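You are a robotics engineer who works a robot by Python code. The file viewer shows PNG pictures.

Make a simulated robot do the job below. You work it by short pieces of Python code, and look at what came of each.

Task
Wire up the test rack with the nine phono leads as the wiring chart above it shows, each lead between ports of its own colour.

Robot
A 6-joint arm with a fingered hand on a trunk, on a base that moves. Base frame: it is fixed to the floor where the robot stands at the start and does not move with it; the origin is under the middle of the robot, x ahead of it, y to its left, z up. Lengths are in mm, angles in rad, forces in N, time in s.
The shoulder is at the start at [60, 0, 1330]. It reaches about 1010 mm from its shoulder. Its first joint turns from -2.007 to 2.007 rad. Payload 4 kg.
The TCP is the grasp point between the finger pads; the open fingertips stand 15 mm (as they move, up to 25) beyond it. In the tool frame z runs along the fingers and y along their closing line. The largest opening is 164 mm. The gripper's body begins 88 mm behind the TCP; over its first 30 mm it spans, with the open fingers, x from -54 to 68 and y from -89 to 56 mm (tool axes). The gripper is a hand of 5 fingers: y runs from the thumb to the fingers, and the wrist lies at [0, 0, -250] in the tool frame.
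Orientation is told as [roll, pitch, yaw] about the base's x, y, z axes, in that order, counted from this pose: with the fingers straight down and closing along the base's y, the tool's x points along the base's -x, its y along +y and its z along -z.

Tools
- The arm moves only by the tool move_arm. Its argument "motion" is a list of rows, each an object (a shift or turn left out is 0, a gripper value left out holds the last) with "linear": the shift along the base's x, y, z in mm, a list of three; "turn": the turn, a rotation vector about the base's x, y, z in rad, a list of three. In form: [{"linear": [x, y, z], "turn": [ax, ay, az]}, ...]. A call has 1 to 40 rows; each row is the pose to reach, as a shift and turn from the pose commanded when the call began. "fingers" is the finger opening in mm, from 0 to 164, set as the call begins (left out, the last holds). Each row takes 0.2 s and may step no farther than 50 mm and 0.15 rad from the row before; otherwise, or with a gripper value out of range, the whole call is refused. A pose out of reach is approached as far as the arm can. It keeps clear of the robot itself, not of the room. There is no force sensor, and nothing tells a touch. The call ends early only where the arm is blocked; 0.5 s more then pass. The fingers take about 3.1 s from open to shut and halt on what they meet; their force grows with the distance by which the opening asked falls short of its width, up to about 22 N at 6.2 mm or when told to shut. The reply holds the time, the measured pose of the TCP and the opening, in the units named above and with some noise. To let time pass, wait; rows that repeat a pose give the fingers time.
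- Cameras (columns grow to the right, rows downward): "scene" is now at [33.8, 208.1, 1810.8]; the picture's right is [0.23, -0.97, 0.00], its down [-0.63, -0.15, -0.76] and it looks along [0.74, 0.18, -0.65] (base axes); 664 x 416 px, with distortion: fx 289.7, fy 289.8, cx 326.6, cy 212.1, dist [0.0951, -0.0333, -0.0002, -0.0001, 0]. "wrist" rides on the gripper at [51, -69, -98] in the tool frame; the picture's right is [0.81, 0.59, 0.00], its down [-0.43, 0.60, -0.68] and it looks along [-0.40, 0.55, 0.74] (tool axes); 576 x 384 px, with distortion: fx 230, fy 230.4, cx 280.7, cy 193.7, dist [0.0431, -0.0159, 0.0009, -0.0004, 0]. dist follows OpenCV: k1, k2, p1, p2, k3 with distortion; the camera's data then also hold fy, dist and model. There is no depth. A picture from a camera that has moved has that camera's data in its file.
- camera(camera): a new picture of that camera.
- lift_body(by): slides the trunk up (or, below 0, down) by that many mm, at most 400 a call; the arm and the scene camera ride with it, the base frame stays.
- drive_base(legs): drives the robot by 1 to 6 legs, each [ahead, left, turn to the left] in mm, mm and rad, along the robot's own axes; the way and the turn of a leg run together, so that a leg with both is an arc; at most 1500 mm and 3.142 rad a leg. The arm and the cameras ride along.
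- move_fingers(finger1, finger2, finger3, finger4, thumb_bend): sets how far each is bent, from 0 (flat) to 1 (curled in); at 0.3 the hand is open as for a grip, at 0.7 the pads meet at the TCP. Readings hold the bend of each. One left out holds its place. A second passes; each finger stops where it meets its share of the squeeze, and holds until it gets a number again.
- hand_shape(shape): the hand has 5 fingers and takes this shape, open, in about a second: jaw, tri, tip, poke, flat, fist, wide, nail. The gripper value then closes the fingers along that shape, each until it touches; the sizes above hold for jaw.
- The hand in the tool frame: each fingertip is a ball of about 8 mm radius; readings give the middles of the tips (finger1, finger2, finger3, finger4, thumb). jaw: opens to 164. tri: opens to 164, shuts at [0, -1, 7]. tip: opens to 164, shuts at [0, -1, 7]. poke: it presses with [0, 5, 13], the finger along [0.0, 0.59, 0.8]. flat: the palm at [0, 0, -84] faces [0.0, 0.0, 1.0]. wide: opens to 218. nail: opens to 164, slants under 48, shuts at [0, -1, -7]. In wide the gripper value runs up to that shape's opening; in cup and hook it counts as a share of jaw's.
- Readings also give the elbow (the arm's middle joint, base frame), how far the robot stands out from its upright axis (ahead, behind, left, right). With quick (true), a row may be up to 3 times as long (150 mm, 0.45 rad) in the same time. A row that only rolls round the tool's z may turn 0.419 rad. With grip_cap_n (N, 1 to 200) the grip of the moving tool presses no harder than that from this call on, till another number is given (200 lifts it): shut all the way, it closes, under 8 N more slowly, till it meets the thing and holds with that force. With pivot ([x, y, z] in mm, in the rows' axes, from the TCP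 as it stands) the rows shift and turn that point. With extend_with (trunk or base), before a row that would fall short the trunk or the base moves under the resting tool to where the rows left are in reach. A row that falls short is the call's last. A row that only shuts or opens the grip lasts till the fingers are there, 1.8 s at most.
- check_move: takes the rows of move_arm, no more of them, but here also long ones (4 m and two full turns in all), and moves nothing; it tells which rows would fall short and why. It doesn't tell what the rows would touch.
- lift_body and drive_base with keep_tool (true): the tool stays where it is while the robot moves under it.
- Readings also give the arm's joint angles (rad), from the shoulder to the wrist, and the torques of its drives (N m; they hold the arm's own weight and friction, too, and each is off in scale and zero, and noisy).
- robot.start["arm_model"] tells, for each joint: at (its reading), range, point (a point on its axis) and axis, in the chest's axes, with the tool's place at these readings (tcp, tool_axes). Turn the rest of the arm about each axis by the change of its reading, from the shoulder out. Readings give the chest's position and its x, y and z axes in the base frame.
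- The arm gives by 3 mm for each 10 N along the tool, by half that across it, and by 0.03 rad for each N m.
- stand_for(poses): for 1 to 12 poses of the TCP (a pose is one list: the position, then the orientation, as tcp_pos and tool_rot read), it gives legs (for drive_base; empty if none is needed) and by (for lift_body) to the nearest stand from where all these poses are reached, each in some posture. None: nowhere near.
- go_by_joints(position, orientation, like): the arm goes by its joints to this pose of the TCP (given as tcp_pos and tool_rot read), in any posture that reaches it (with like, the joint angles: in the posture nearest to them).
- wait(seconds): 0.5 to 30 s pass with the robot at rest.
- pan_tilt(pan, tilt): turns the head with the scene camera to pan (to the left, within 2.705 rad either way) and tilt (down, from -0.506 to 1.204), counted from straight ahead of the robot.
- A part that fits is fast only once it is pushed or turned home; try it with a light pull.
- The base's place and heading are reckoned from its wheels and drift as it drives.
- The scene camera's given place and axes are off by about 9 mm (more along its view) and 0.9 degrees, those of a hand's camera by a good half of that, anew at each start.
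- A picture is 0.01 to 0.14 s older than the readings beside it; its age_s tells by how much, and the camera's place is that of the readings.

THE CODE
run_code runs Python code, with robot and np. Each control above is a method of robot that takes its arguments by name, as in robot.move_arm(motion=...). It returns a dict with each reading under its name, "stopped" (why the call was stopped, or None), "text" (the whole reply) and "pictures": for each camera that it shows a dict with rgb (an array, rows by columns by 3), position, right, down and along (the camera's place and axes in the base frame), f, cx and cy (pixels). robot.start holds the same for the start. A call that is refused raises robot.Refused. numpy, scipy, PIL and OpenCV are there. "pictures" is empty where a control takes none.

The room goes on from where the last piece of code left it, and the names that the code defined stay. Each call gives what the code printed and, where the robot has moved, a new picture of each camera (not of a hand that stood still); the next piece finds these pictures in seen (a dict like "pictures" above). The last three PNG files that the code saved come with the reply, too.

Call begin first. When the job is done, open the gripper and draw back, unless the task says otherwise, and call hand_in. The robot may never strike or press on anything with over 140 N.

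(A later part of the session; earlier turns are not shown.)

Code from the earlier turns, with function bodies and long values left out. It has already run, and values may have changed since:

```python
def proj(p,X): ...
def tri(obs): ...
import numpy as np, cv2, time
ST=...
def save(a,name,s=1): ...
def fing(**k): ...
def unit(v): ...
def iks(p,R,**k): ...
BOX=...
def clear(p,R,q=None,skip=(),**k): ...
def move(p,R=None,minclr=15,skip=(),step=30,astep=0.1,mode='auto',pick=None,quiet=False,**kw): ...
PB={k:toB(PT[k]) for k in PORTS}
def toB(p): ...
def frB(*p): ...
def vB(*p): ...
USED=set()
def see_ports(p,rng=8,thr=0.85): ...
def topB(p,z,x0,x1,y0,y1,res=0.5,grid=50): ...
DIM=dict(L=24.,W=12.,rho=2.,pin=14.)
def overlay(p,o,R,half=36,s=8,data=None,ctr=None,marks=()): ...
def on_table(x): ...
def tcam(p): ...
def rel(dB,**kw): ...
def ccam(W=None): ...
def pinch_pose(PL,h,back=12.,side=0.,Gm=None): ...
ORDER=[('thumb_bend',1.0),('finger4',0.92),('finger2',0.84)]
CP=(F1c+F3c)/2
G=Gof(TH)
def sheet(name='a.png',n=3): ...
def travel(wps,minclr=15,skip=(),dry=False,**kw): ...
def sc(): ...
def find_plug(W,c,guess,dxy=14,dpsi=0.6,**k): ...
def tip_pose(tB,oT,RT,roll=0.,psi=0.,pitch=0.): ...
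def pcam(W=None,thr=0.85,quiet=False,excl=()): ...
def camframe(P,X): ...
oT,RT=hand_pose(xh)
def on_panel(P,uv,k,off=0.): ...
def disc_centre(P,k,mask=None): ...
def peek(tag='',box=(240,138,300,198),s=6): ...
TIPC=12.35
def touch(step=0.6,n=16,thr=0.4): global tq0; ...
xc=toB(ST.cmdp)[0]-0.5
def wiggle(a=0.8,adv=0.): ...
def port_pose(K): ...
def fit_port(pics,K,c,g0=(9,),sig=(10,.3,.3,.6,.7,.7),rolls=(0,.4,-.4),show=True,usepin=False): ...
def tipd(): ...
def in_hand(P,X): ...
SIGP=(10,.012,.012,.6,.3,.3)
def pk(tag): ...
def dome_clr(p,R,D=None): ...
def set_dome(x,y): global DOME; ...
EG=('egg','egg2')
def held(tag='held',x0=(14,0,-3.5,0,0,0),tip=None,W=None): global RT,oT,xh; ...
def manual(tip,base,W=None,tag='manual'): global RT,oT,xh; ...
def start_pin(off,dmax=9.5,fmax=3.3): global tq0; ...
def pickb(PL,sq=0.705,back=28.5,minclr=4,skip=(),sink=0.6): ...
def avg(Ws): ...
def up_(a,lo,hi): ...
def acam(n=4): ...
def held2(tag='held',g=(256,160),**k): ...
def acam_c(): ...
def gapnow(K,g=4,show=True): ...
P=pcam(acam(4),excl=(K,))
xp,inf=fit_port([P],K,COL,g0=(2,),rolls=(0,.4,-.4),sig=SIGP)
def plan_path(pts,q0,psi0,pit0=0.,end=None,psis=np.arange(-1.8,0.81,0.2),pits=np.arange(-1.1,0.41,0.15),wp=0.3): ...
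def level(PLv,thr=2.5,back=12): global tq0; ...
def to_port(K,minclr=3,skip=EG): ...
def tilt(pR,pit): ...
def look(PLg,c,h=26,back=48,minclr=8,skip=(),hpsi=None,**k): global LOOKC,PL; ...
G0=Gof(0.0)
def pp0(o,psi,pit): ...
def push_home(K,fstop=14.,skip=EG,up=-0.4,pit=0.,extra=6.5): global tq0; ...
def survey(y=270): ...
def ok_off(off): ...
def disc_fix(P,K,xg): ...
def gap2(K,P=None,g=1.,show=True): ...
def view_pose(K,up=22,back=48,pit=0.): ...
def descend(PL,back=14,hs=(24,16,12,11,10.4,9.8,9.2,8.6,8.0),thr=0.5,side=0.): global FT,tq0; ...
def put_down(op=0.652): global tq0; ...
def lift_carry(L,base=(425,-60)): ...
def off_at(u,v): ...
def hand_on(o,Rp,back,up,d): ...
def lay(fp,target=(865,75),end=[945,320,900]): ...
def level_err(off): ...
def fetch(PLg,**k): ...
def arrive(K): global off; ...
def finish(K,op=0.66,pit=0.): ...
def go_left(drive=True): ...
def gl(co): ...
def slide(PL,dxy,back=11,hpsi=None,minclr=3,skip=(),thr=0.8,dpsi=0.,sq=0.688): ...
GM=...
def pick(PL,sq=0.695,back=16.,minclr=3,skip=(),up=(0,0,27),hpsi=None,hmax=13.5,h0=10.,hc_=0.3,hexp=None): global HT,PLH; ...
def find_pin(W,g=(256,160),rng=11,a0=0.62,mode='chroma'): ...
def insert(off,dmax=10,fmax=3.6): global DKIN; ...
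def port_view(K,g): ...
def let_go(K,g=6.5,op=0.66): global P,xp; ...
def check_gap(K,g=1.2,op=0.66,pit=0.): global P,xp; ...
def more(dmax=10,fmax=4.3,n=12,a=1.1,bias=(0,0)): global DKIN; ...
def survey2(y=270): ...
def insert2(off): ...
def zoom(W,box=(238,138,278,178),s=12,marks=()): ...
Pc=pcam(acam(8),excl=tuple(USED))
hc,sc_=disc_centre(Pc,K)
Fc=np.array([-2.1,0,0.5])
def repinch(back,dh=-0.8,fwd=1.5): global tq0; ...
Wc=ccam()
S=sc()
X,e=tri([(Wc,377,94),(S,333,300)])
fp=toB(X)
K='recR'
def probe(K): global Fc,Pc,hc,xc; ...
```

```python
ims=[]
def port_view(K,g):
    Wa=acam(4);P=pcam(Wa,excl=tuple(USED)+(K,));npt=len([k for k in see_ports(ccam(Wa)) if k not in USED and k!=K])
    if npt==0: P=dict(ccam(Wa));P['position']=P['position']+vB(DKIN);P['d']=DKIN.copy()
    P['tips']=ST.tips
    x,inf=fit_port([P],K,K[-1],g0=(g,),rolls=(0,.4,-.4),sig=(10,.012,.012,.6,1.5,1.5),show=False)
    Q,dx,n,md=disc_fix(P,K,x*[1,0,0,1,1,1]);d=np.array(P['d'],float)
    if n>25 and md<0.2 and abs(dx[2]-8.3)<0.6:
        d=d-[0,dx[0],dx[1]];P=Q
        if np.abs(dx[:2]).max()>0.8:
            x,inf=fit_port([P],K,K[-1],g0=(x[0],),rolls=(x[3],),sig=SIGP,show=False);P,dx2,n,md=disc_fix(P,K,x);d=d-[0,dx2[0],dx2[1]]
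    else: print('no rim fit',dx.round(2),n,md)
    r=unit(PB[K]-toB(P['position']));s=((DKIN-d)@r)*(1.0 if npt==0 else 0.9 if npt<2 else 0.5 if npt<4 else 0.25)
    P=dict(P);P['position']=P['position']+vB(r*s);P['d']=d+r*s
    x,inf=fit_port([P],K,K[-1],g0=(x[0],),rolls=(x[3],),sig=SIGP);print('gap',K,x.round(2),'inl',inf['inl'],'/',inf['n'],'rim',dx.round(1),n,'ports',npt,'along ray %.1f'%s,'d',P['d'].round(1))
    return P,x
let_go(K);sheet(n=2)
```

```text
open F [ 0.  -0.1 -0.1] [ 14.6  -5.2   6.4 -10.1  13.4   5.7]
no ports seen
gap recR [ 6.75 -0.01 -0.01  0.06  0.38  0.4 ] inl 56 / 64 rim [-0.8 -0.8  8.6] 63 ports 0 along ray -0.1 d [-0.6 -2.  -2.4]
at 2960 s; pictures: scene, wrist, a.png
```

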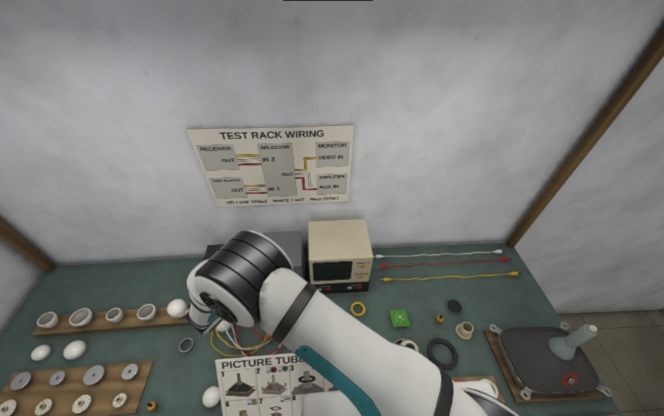

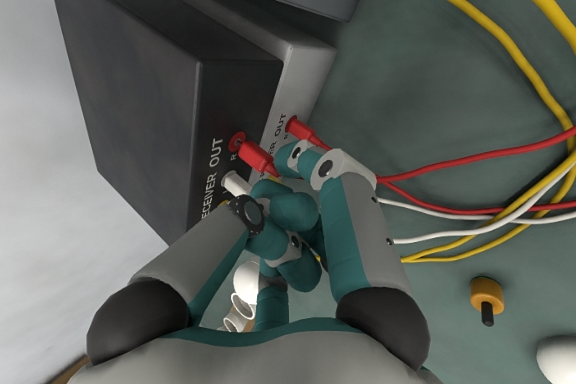

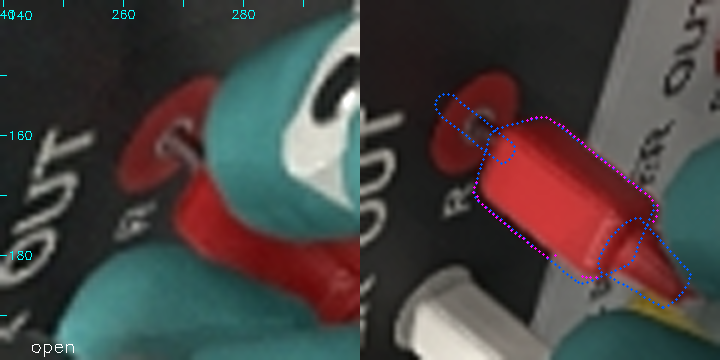

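```python
ims=[];push_home(K);check_gap(K)
if xp[0]<2.0:USED.add(K)
Pd=dict(P);x,inf=fit_port([Pd],'disR','R',g0=(1.,),rolls=(0.2,),sig=(10,.012,.012,.6,1.5,1.5));print('disR',x.round(2),inf)
sheet(n=4)
if K in USED: rel([0,0,45],step=10);rel([-25,0,80],step=20);W1=survey2(230)
```

```text
shut F [-3.9 -0.2  1.7] [ 9.  -3.2  8.3 -5.8  6.9  8. ]
1.5:[-5.7 -0.5  2.3] 3.0:[-6.7 -0.7  2.8] 4.5:[-9.7 -0.2  2.9] 5.5:[-9.7 -0.1  4.3] 6.5:[-12.   -0.2   5.4] 7.5:[-5.7  1.   3.6] 9.0:[-11.1  -1.4   2.7] 10.0:[-4.8  0.8  2.1] 11.5:[-11.7  -1.1   3.2] 12.5:[-11.6   0.1   3.9] 13.5:[-14.   -1.2   4.3] tipd 22.2 lat [-0.2  1. ]
end F [-14.   -1.2   4.3] [  8.4  -0.9   8.3 -13.3   2.7   5. ]
no ports seen
gap recR [-0.12 -0.01 -0.01  0.28  0.32  0.29] inl 47 / 52 rim [-0.9  0.3  8.2] 39 ports 0 along ray -0.7 d [-0.9 -2.5 -3. ]
disR [-3.8   0.    0.    0.23  0.7   0.42] {'n': 31, 'inl': 30, 'med': 0.1, 'pin': 0, 'po': np.float64(0.0)}
at 3006 s; pictures: scene, wrist, a.png, b.png
```

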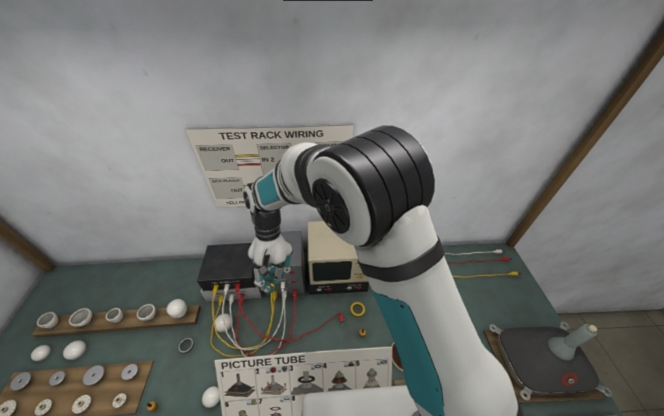

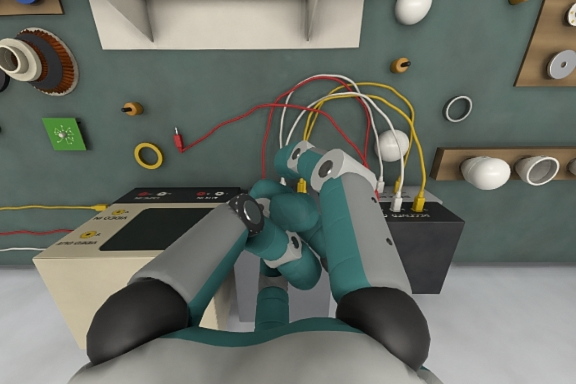

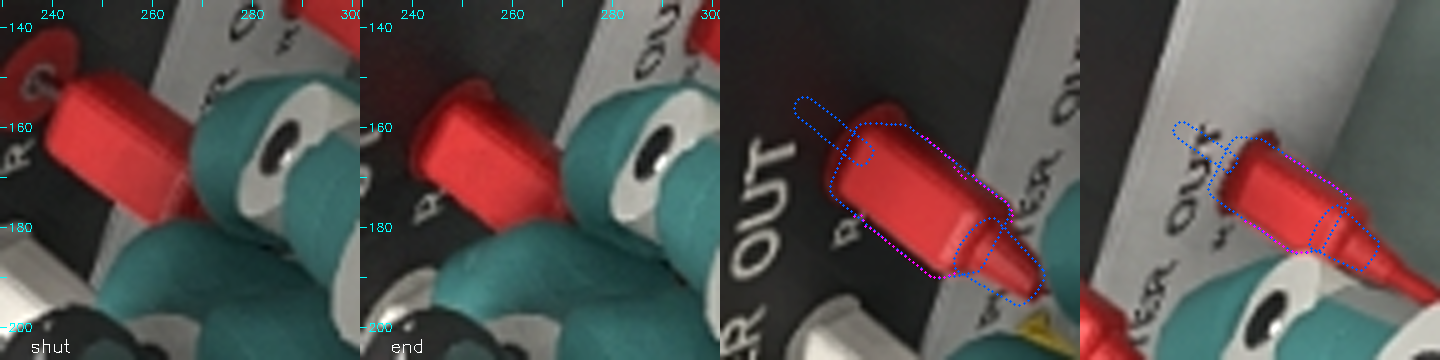

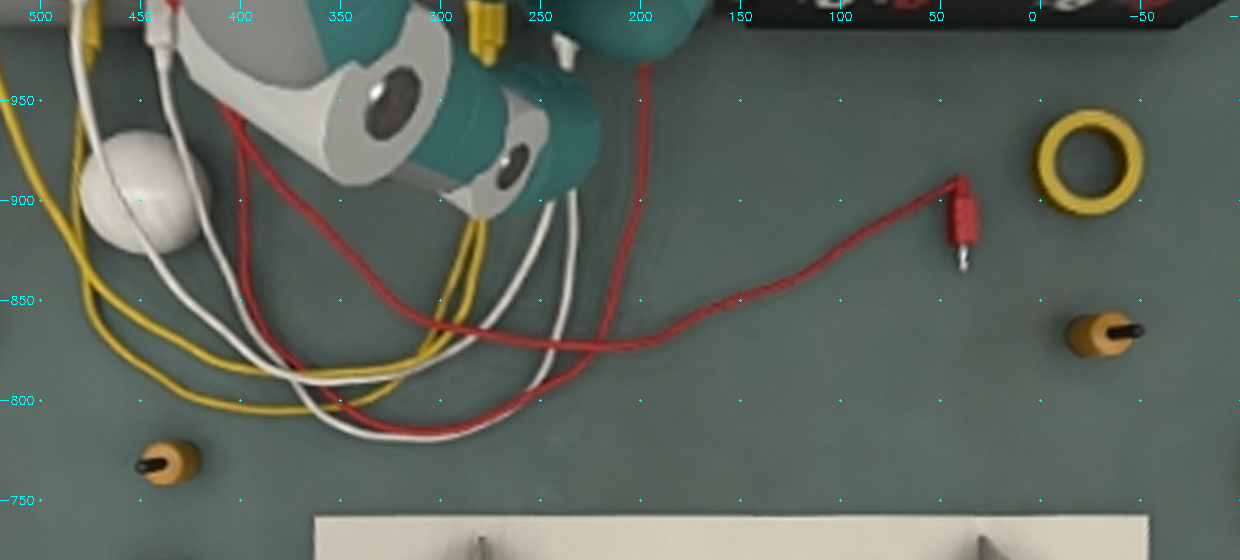

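```python
import inspect
r=robot.wait(seconds=0.5); print(r['text'])
```

```text
clock: 3006.3
tcp_pos: [689.8, 570.1, 1080.4]
tool_rot: [-0.284, 0.192, -0.551]
gripper_width: 49.5
shape: fingers
bend: [0.66, 0.8, 0.66, 0.9, 1.0]
fingertips: [[14.9, -5.2, 6.4], [-4.0, -4.4, -8.5], [-9.5, 12.8, 6.6], [16.3, 3.9, -27.7], [0.4, 29.9, -45.1]]
joint angles: [-0.557, 0.592, 0.0, 1.749, 0.202, 1.098, -0.164]
joint torques: [0.4, -19.06, -1.66, -7.19, 0.18, 0.52, 0.04]
elbow: [592.2, 334.6, 1570.1]
trunk travel left (down, up): [-829.0, 161.0]
robot x, y, heading: [418.8, 114.9, 0.445]
stands out: [587.0, 351.0, 349.0, 308.0]
chest position: [418.1, 117.5, 1299.5]
chest axes: [[0.9012, 0.4334, -0.0014], [-0.4334, 0.9012, -0.0019], [0.0004, 0.0023, 1.0]]
head pan, tilt: [-0.099, 0.799]
at 3006 s; pictures: scene, wrist
```

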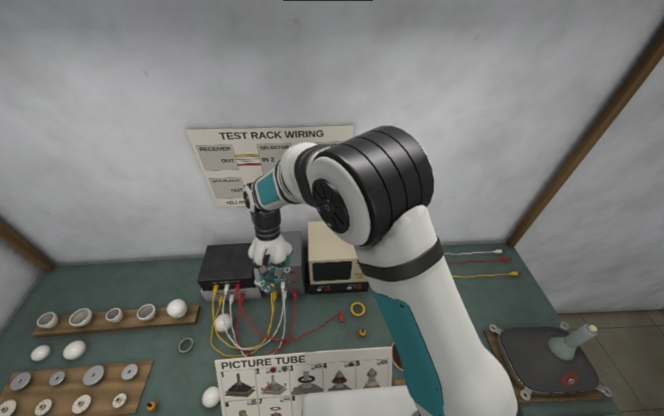

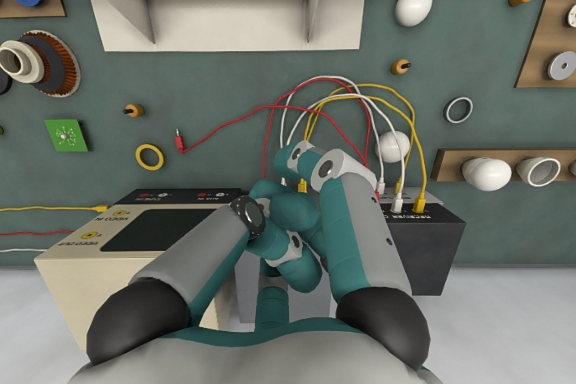

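```python
W1=ccam(acam(3));save(topB(W1,764,760,1000,-100,280,0.35,20),'b.png')
print(BOX.keys()); 
for k,v in BOX.items(): print(k,v)
print(CP,G.round(2),G0.round(2),GM, DIM, ORDER)
```

```text
dict_keys(['table', 'sign', 'sign0', 'left', 'sel', 'mon', 'wall', 'cups', 'egg', 'eggsm', 'knob', 'lamp', 'yoke', 'knob2', 'tube', 'egg2', 'cup1', 'stem2', 'yoke0', 'cup2'])
table ((520, -800, 700), (1200, 1200, 760))
sign ((610, -70, 700), (706, 364, 1025))
sign0 ((530, -95, 700), (610, 360, 900))
left ((989, 325, 700), (1160, 530, 908))
sel ((989, 163, 700), (1160, 305, 964))
mon ((989, -73, 700), (1160, 143, 992))
wall ((1192, -900, 0), (1300, 1300, 2500))
cups ((906, 533, 700), (980, 1080, 787))
egg ((880, 424, 700), (920, 464, 796))
eggsm ((662, 400, 700), (715, 465, 805))
knob ((755, 415, 700), (781, 441, 806))
lamp ((690, -900, 1800), (790, 1300, 1860))
yoke ((730, -196, 700), (804, -122, 835))
knob2 ((828, -39, 700), (850, -17, 783))
tube ((600, -760, 700), (950, -400, 1080))
egg2 ((872, 416, 700), (928, 472, 783))
cup1 ((910, 565, 700), (960, 615, 850))
stem2 ((835, -32, 700), (843, -24, 806))
yoke0 ((722, -204, 700), (812, -114, 785))
cup2 ((903, 615, 700), (975, 1080, 832))
[2.675 3.675 6.5  ] [[-0.46 -0.81 -0.36]
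 [-0.64  0.59 -0.5 ]
 [ 0.62  0.   -0.79]] [[-0.59 -0.81 -0.  ]
 [-0.81  0.59  0.  ]
 [ 0.    0.   -1.  ]] None {'L': 22.5, 'W': 12, 'rho': 1.8, 'pin': 14.0, 'H': 12} [('thumb_bend', 1.0), ('finger4', 0.92), ('finger2', 0.84)]
at 3006 s; pictures: b.png
```

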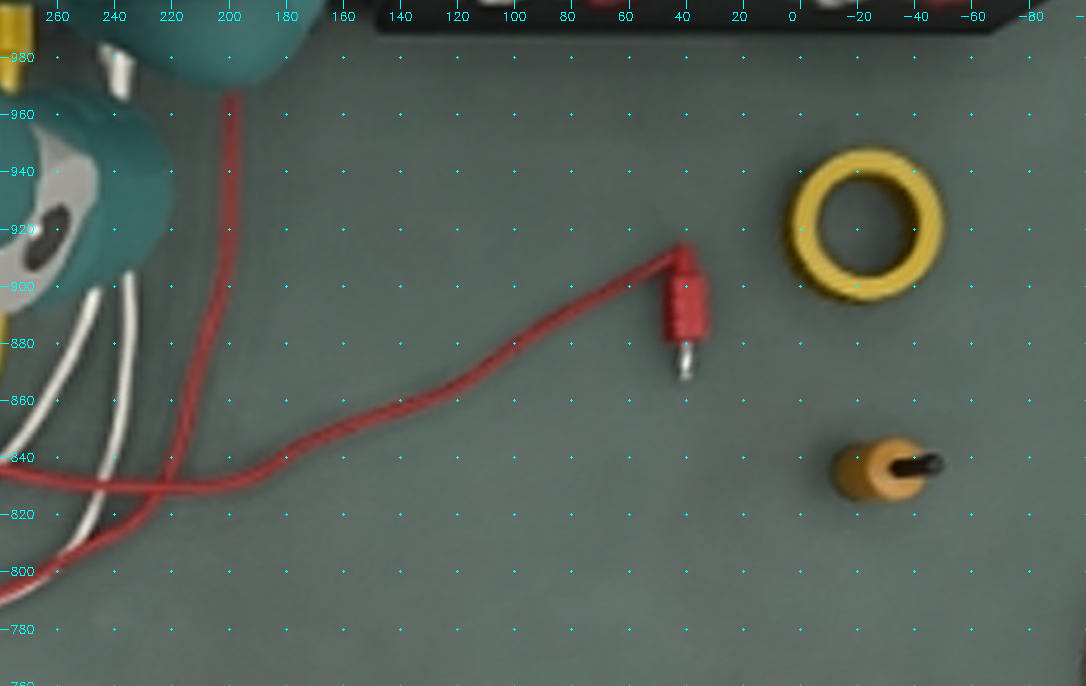

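```python
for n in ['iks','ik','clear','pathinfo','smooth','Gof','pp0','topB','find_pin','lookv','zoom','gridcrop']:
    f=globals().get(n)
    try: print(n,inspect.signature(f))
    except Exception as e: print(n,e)
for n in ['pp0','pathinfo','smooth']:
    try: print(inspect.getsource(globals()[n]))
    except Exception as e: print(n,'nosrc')
print([j['range'] for j in robot.start['arm_model']['joints']] if 'joints' in robot.start['arm_model'] else robot.start['arm_model'])
print(iks(*pinch_pose([881,40,0],12,16,Gm=G0)))
```

```text
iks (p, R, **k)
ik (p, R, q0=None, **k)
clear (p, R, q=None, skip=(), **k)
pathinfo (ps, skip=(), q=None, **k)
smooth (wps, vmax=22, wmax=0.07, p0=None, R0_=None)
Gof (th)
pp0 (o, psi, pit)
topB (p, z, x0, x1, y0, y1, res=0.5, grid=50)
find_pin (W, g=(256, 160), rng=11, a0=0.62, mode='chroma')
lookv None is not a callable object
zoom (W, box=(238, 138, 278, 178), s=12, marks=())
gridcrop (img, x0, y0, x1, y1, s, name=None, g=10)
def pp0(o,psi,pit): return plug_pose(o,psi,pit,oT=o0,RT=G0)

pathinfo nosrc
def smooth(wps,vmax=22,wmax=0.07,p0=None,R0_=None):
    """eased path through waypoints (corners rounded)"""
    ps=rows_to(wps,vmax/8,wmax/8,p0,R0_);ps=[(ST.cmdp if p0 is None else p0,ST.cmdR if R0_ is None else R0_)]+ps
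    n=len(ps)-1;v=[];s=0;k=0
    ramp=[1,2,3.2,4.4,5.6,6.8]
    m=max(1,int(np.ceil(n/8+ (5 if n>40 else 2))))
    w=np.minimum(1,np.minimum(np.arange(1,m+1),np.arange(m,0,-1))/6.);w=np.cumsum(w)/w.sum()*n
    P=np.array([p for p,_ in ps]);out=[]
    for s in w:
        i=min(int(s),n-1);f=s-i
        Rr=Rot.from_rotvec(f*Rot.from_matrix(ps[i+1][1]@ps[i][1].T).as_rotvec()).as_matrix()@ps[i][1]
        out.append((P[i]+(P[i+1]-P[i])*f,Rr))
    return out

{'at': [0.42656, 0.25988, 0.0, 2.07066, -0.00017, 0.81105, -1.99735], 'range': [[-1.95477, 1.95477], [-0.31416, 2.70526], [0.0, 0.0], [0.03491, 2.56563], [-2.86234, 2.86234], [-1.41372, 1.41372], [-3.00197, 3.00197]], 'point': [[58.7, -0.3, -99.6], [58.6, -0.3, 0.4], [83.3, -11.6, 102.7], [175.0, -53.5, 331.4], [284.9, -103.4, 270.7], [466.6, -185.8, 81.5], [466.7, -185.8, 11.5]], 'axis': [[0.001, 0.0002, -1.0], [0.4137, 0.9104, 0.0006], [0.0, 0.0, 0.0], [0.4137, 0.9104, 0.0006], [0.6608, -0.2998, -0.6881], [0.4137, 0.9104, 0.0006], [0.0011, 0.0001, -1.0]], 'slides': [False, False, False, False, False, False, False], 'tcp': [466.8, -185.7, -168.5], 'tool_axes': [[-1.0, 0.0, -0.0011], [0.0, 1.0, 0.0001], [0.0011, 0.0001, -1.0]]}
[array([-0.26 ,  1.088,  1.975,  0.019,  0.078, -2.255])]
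at 3006 s; pictures: none, as the robot has not moved
```

```python
print(ST.q)
for c in [(897,40),(885,75)]:
  for ps in [-3.14,-2.6,-2.1,-1.57,-1.0,0,0.8,1.57,2.1]:
    PLx=[c[0]+16*np.cos(ps),c[1]+16*np.sin(ps),ps]
    p,R=pinch_pose(PLx,10,16,Gm=G0)
    s=iks(p,R)
    print(c,ps,[q.round(2) for q in s],[clear(p,R,q,skip=('table',)) for q in s])
```

```text
[-0.557  0.592  1.751  0.202  1.093 -0.164]
(897, 40) -3.14 [array([-0.24,  1.11,  1.91,  0.01,  0.13,  0.88])] [(38.5, 'mon', 0)]
(897, 40) -2.6 [array([-0.24,  1.11,  1.91,  0.01,  0.13,  0.33])] [(37.9, 'mon', 0)]
(897, 40) -2.1 [array([-0.23,  1.11,  1.9 ,  0.01,  0.13, -0.17])] [(36.3, 'mon', 0)]
(897, 40) -1.57 [array([-0.23,  1.11,  1.9 ,  0.01,  0.14, -0.71])] [(34.0, 'mon', 0)]
(897, 40) -1.0 [array([-0.23,  1.11,  1.89,  0.01,  0.14, -1.27])] [(31.5, 'mon', 0)]
(897, 40) 0 [array([-0.24,  1.11,  1.88,  0.01,  0.15, -2.27])] [(29.5, 'mon', 0)]
(897, 40) 0.8 [] []
(897, 40) 1.57 [array([-0.25,  1.11,  1.89,  0.01,  0.14,  2.46])] [(-10.2, 'mon', 4)]
(897, 40) 2.1 [array([-0.25,  1.11,  1.9 ,  0.01,  0.14,  1.93])] [(16.7, 'mon', 4)]
(885, 75) -3.14 [array([-0.33,  1.11,  1.91,  0.01,  0.13,  0.97])] [(50.5, 'mon', 0)]
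(885, 75) -2.6 [array([-0.33,  1.1 ,  1.91,  0.01,  0.13,  0.42])] [(49.9, 'mon', 0)]
(885, 75) -2.1 [array([-0.32,  1.11,  1.91,  0.01,  0.13, -0.09])] [(48.3, 'mon', 0)]
(885, 75) -1.57 [array([-0.32,  1.11,  1.9 ,  0.01,  0.13, -0.62])] [(46.0, 'mon', 0)]
(885, 75) -1.0 [array([-0.32,  1.11,  1.89,  0.01,  0.14, -1.19])] [(43.5, 'mon', 0)]
(885, 75) 0 [array([-0.32,  1.11,  1.88,  0.01,  0.15, -2.18])] [(41.5, 'mon', 0)]
(885, 75) 0.8 [array([-0.33,  1.11,  1.88,  0.01,  0.15, -2.97])] [(2.5, 'mon', 4)]
(885, 75) 1.57 [array([-0.34,  1.11,  1.89,  0.01,  0.14,  2.55])] [(1.8, 'mon', 4)]
(885, 75) 2.1 [array([-0.34,  1.11,  1.9 ,  0.01,  0.13,  2.02])] [(28.7, 'mon', 4)]
at 3006 s; pictures: none, as the robot has not moved
```

```python
ims=[];COL='R';K='in2R'
fing(finger1=0.648,finger3=0.648);fing(finger1=0.648,finger3=0.648);print(ST.tips)
move(*pinch_pose([890,40,-1.3],130,48),minclr=10,quiet=True)
W=ccam(acam(2));x,inf,data=find_plug(W,'R',[881,40,np.pi],usepin=False);print(x,inf)
move(*pinch_pose([892,40,-1.57],40,40),minclr=10,quiet=True,skip=('table',))
W=ccam(acam(2));x,inf,data=find_plug(W,'R',x,usepin=False);print(x,inf);PL=x.copy();LOOKC=toB(W['position'])
ims.append(overlay(W,*on_table(x),half=30,s=6,data=data));sheet(n=1)
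```

```text
[[ 18.7  -6.2   6.3]
 [ -4.   -4.4  -8.5]
 [-12.6  15.7   6.8]
 [ 16.3   3.9 -27.7]
 [  0.4  29.9 -45.1]]
[881.669  36.756   3.185] {'n': 53, 'inl': 53, 'med': 0.14, 'pin': 0, 'po': np.float64(0.0), 's': 0.71}
[881.998  36.25    3.171] {'n': 71, 'inl': 67, 'med': 0.18, 'pin': 0, 'po': np.float64(0.0), 's': 0.69}
at 3012 s; pictures: scene, wrist, a.png
```

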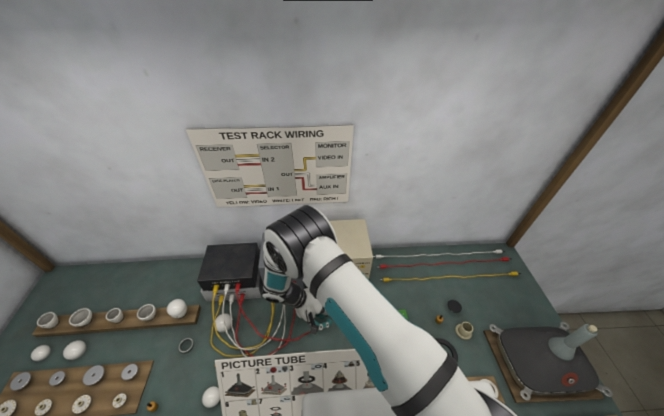

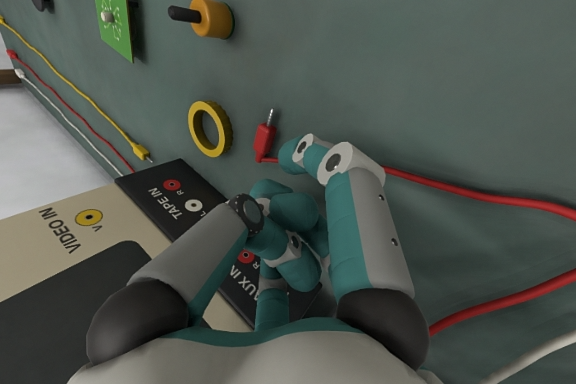

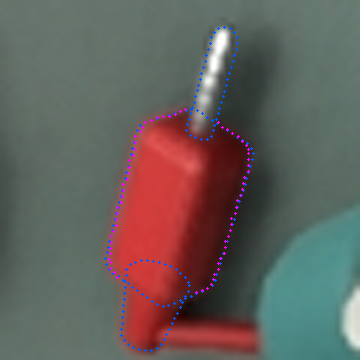

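```python
ims=[];GM=G0
PL[2]-=2*np.pi
rel([0,0,25])
travel([pinch_pose([885,40,-2.3],70,16,Gm=G0),pinch_pose(PL,50,12,Gm=G0)],minclr=8,skip=('table',))
pick(PL,back=12,h0=8.8,up=(0,0,14));sheet()
```

```text
31 rows {'err': 0.0, 'step': 0.12, 'clr': (32.1, 'mon', 0), 'q': array([-0.241,  0.993,  1.991,  0.011,  0.157,  0.847])}
touch at 8.5 [0.  0.7 2.3]
down F [0.2 0.1 1.9] [ 19.1  -5.7   7.4 -12.3  17.1   5.9]
before shut [-0.2  1.5  2.1]
shut F [-0.4  4.4  6.6] [11.7 -4.4  7.9 -7.3 10.6  8.2]
up F [-0.2  0.   1. ] [11.  -4.2  7.7 -7.3 10.6  8.2]
tipd 23.5
at 3042 s; pictures: scene, wrist, a.png
```

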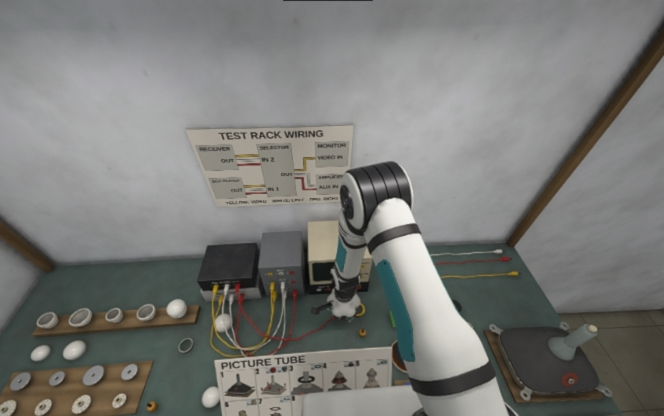

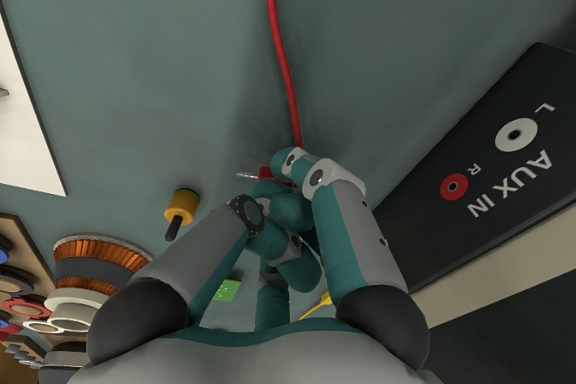

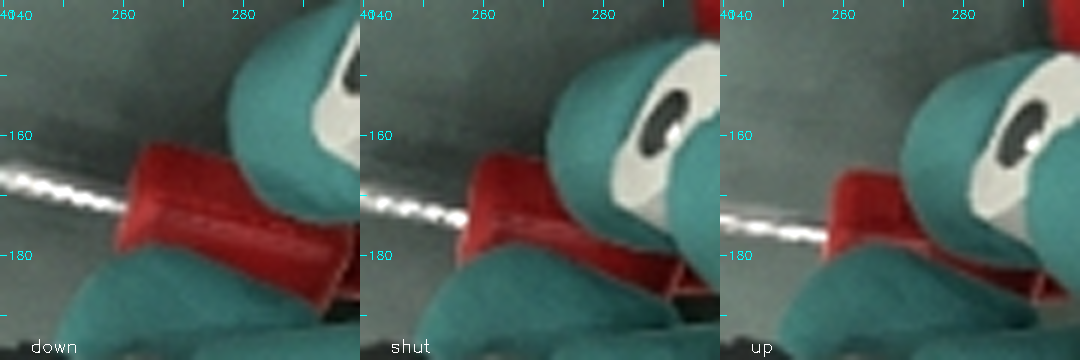

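```python
ims=[]
travel([pinch_pose([888,30,-2.4],26,12,Gm=G0),pinch_pose([884,28,-1.8],26,12,Gm=G0),pinch_pose([886,32,-1.25],22,12,Gm=G0)],minclr=8,skip=('table',),wmax=0.06);peek('turned');print(tipd())
put_down();peek('put');rel([0,0,50]);GM=None
move(*pinch_pose([886,32,-1.25],110,48),minclr=10,quiet=True);sheet()
```

```text
37 rows {'err': 0.0, 'step': 0.06, 'clr': (37.7, 'mon', 0), 'q': array([-0.25 ,  1.065,  1.957,  0.008,  0.119, -1.003])}
turned F [-0.5  1.6  0.2] [11.  -4.2  7.7 -7.3 10.6  8.2]
23.541028014935968
put down at 10.2 [0.2 0.2 3.3]
put F [-0.5  1.5 -0.8] [ 16.4  -4.6   7.4 -10.8  14.4   6. ]
at 3064 s; pictures: scene, wrist, a.png
```

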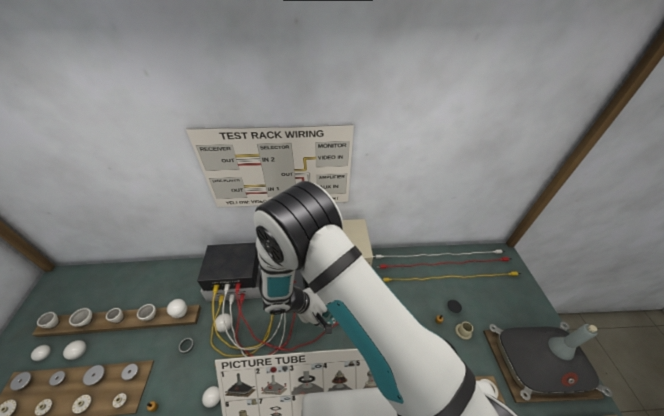

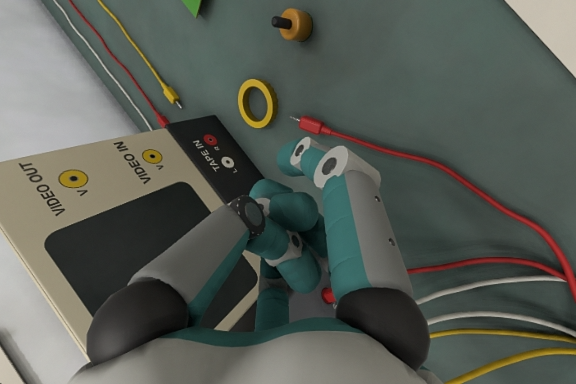

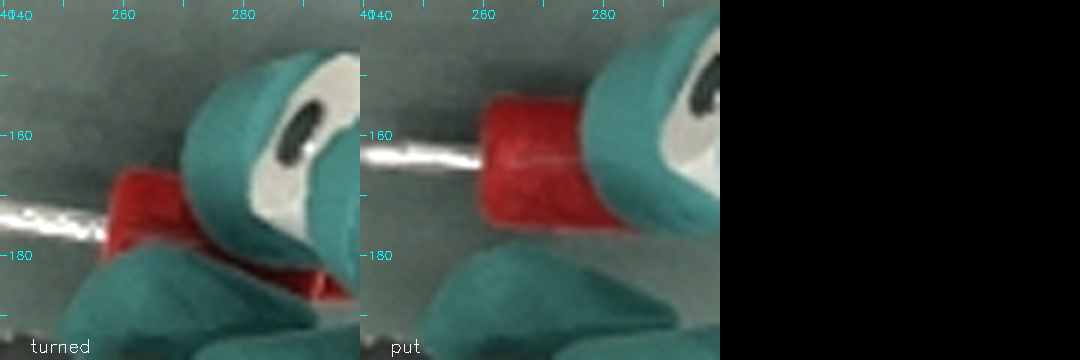

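```python
ims=[];GM=None
ok=fetch([886,32,-1.25]);print(ok);sheet()
```

```text
plug [890.05  28.6   -1.04] {'n': 73, 'inl': 69, 'med': 0.19, 'pin': 0, 'po': np.float64(0.0), 's': 0.68}
touch at 9.8 [ 0.7 -1.3  1.4]
down F [ 0.7 -1.2  2. ] [ 18.5  -6.6   6.7 -11.9  16.2   6. ]
before shut [ 0.2 -0.   0.4]
shut F [-0.3  1.2  2.9] [11.  -4.8  9.5 -7.8  8.6  8. ]
up F [-0.3 -0.   0.3] [12.  -3.2  8.9 -7.4 11.2  9.6]
tipd 24.2
pin [250.3 157.3] {'s': 0.118, 'amp': 0.14, 'rms': 0.51, 'ang': 0.66}
held [15.23  0.14 -2.75  0.05 -0.02  0.02] [14.37  0.02 -3.37  0.1  -0.04 -0.18] {'n': 16, 'inl': 16, 'med': 0.19, 'pin': 0, 'po': np.float64(0.0)} tip px [251.7 158.3]
pitch/yaw [ 0.99 -0.03  0.11]
True
at 3087 s; pictures: scene, wrist, a.png
```

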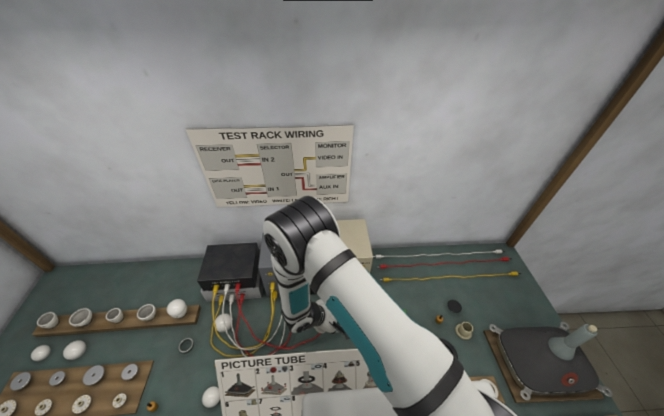

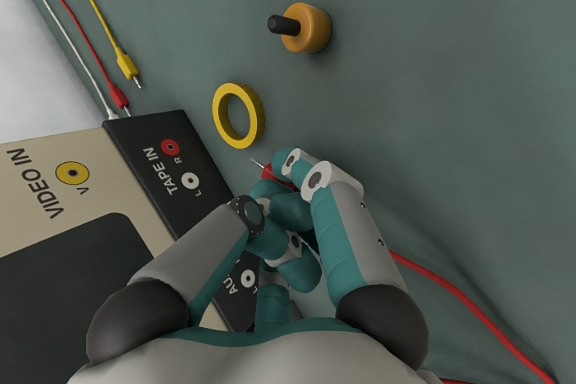

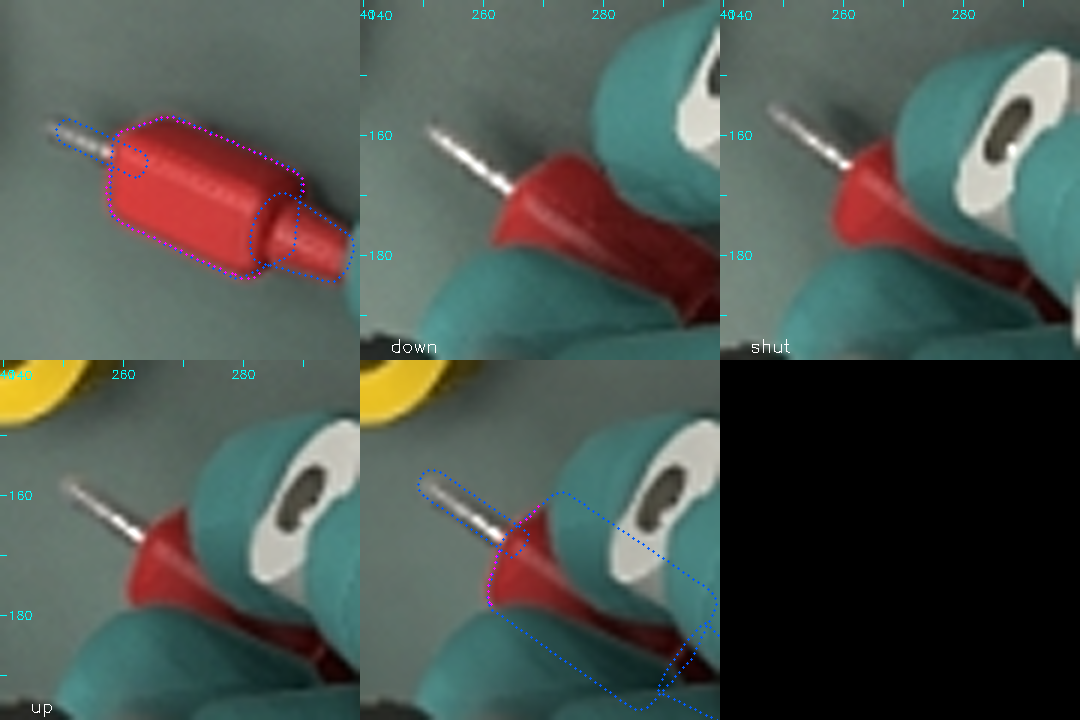

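```python
ims=[];K='in2R'
travel([tip_pose([895,60,870],oT,RT,psi=-1.0),tip_pose([945,130,905],oT,RT,psi=-0.55),tip_pose([970,190,895],oT,RT,psi=-0.05),tip_pose([975,198,872],oT,RT)],minclr=4,skip=EG,vmax=12)
print(tipd());held2(g=(252,157));arrive(K);sheet()
```

```text
29 rows {'err': 0.0, 'step': 0.09, 'clr': (30.8, 'sel', 10), 'q': array([-0.654,  0.907,  2.029, -2.214,  0.405,  0.314])}
24.17043648757713
pin [256.8 163.5] {'s': 0.027, 'amp': 0.036, 'rms': 0.88, 'ang': 0.56}
held [10.42  0.03 -3.77  0.01  0.1  -0.04] [10.58  0.1  -3.44 -0.02  0.1   0.01] {'n': 0, 'inl': 0, 'med': -1, 'pin': 0, 'po': np.float64(0.0)} tip px [258.1 164.4]
there F [-2.4 -2.5  2.7] [12.  -3.2  8.9 -7.4 11.2  9.6]
pnp ['outR', 'outW', 'in2R', 'auxW'] [ 0.  -4.1  0.4 -2.9  1.3  4.9] res 0.52
contact after 0.5 [-1.37 -0.07  0.55]
disc [ 0.  -0.6  1.5] 0.76 tip px [259.  165.1] offset [-1.6  7.7 -1.5] model [-4.7  3.3  4.1]
level err [-4.3  4.7]
at 3098 s; pictures: scene, wrist, z.png, a.png
```

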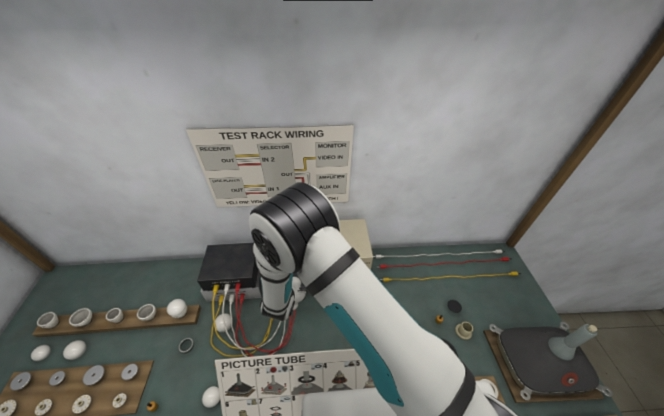

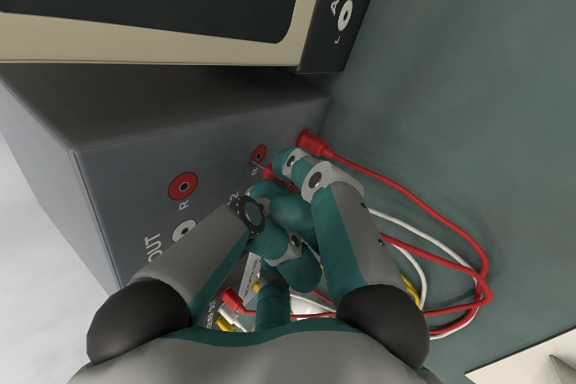

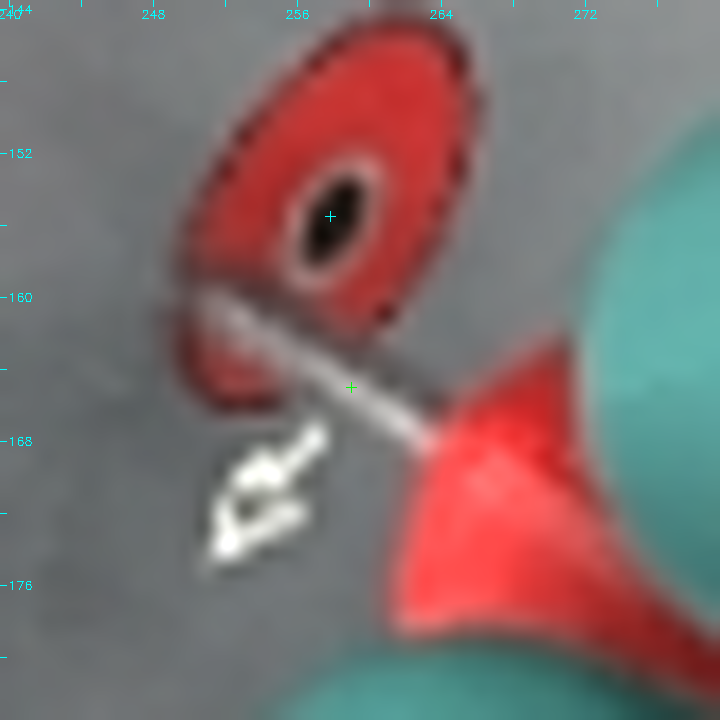

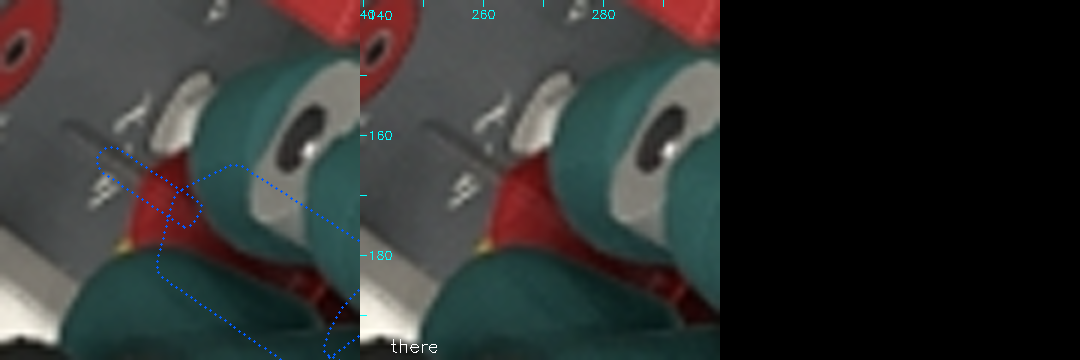

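```python
ims=[]
rel([-8,0,0],step=4);W=acam(4);save(zoom(W,(240,144,280,184),18),'z.png');print(tipd())
```

```text
24.630671935617187
at 3099 s; pictures: scene, wrist, z.png
```

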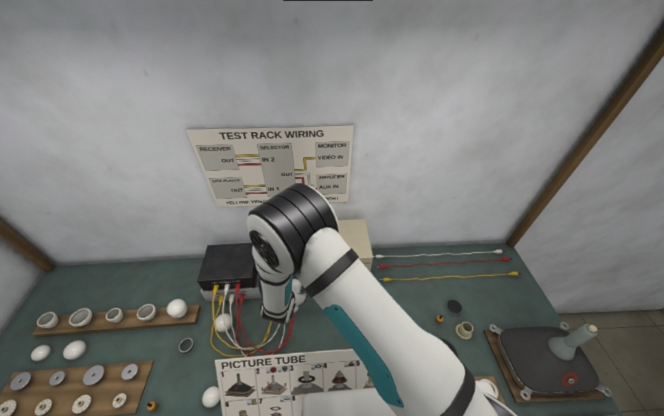

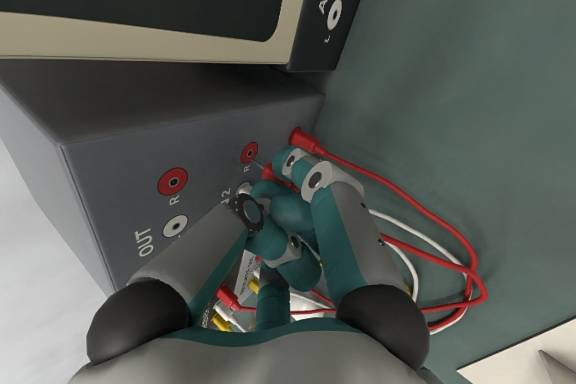

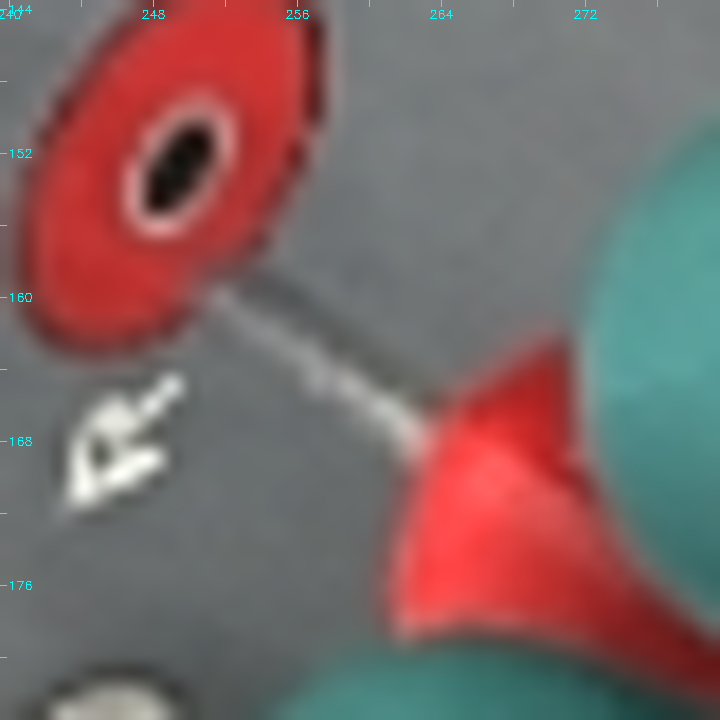

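```python
ims=[];manual((250.6,157.9),(263.6,167.2),W);print(G.T@RT[:,0]);arrive(K);sheet()
```

```text
manual [15.29 -0.01 -3.41  0.07 -0.01 -0.05] [14.79 -0.02 -3.58  0.1  -0.03 -0.17] {'n': 16, 'inl': 15, 'med': 0.14, 'pin': 0, 'po': np.float64(0.0)} tip px [252.  158.9]
[ 0.995 -0.014  0.1  ]
there F [ 1.9  0.1 -1.9] [12.  -3.2  8.9 -7.3 12.1  8.6]
pnp ['outR', 'outW', 'in2R'] [-0.2 -3.7 -1.2 -1.6  1.1  4.3] res 0.42
contact after 5.0 [-1.14  0.01 -0.27]
disc [ 0.  -0.4  1.8] 0.81 tip px [252.8 159.4] offset [-1.6  0.7  6.1] model [0.  2.2 4.2]
level err [ 1.5 -3.5]
at 3112 s; pictures: scene, wrist, z.png, a.png
```

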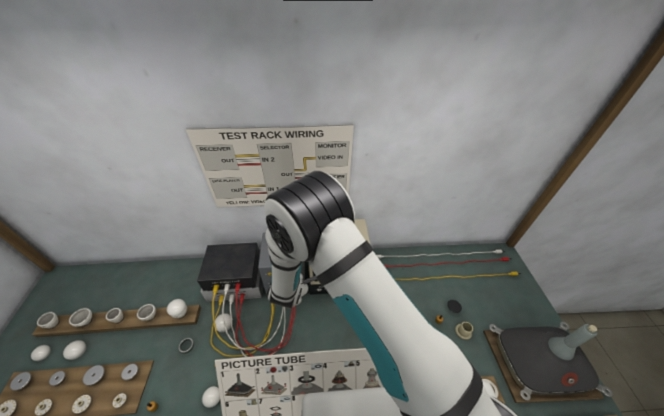

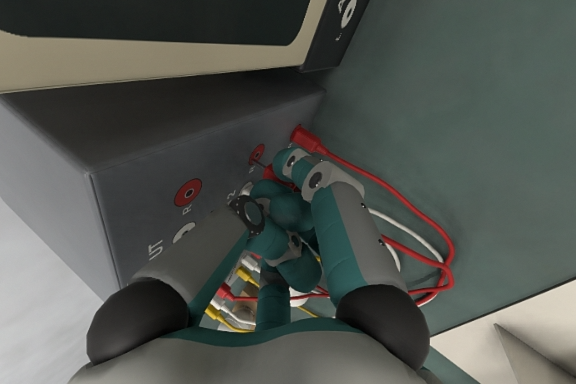

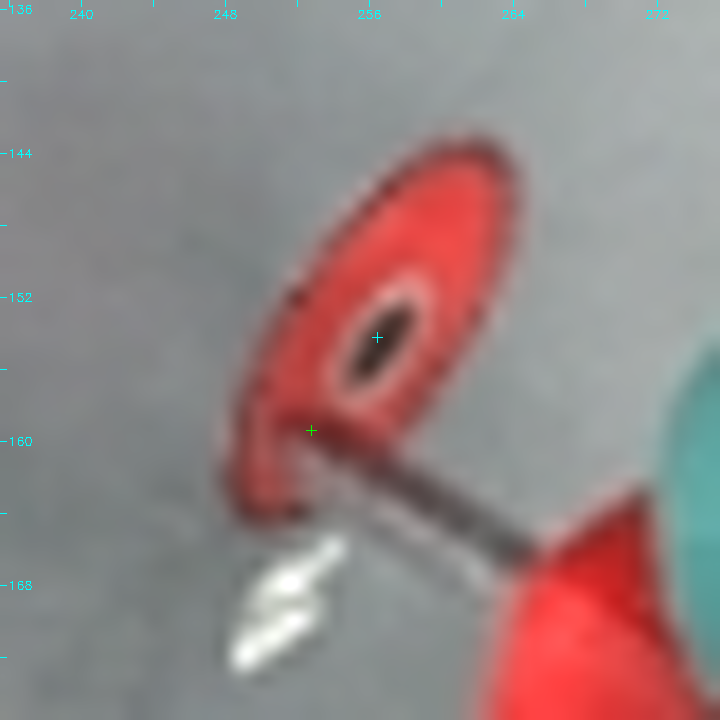

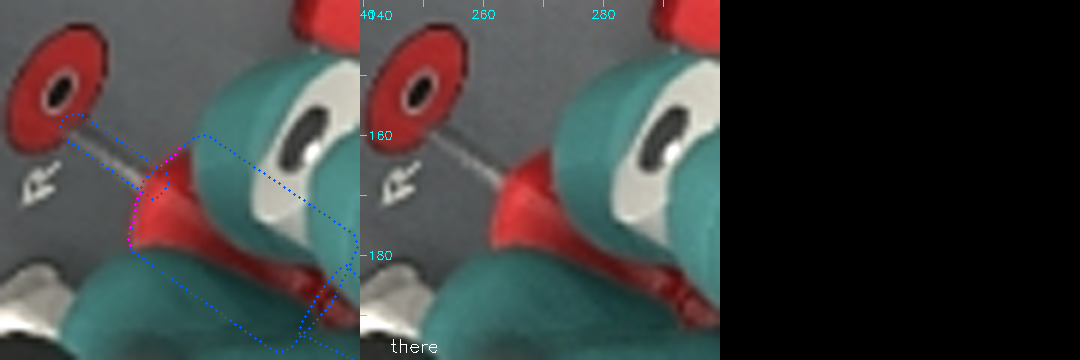

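```python
ims=[];off=off_at(252.9,159.9);insert2(off)
```

```text
offset [-1.7  1.2  5.8]
2.2 F [-1.3 -0.3  0.1] [12.  -3.2  8.9 -6.2 12.3  9. ]
5.2 F [-0.6  0.  -0.1] [12.  -3.2  8.9 -6.2 12.3  9. ]
7.2 F [-1.  -0.4  0.6] [12.4 -2.2  8.5 -5.7 12.9  9.3]
9.2 F [-1.9 -0.2 -0.1] [11.9 -2.3  8.8 -5.7 12.9  9.3]
-0.2:[ 0.1 -0.  -0.1] 1.0:[-0.3 -0.9 -0.2] 2.2:[-1.3 -0.3  0.1] 3.2:[-1.7 -0.1  0.6] 4.2:[-1.8 -0.   0.2] 5.2:[-0.6  0.  -0.1] 6.2:[-1.9 -0.1 -0.3] 7.2:[-3.7  0.8  1.6] 7.2:[-1.  -0.4  0.6] 8.2:[-2.8 -0.4  0.8] 8.7:[-2.1 -0.2 -0.2] 9.2:[-1.9 -0.2 -0.1] 10.2:[-2.6  1.3  0.4]
10.2 F [-3.  -0.   1.3] [11.9 -2.3  8.8 -5.7 12.9  9.3]
d kin [-0.1 -3.7 -0. ]
at 3145 s; pictures: scene, wrist, a.png
```

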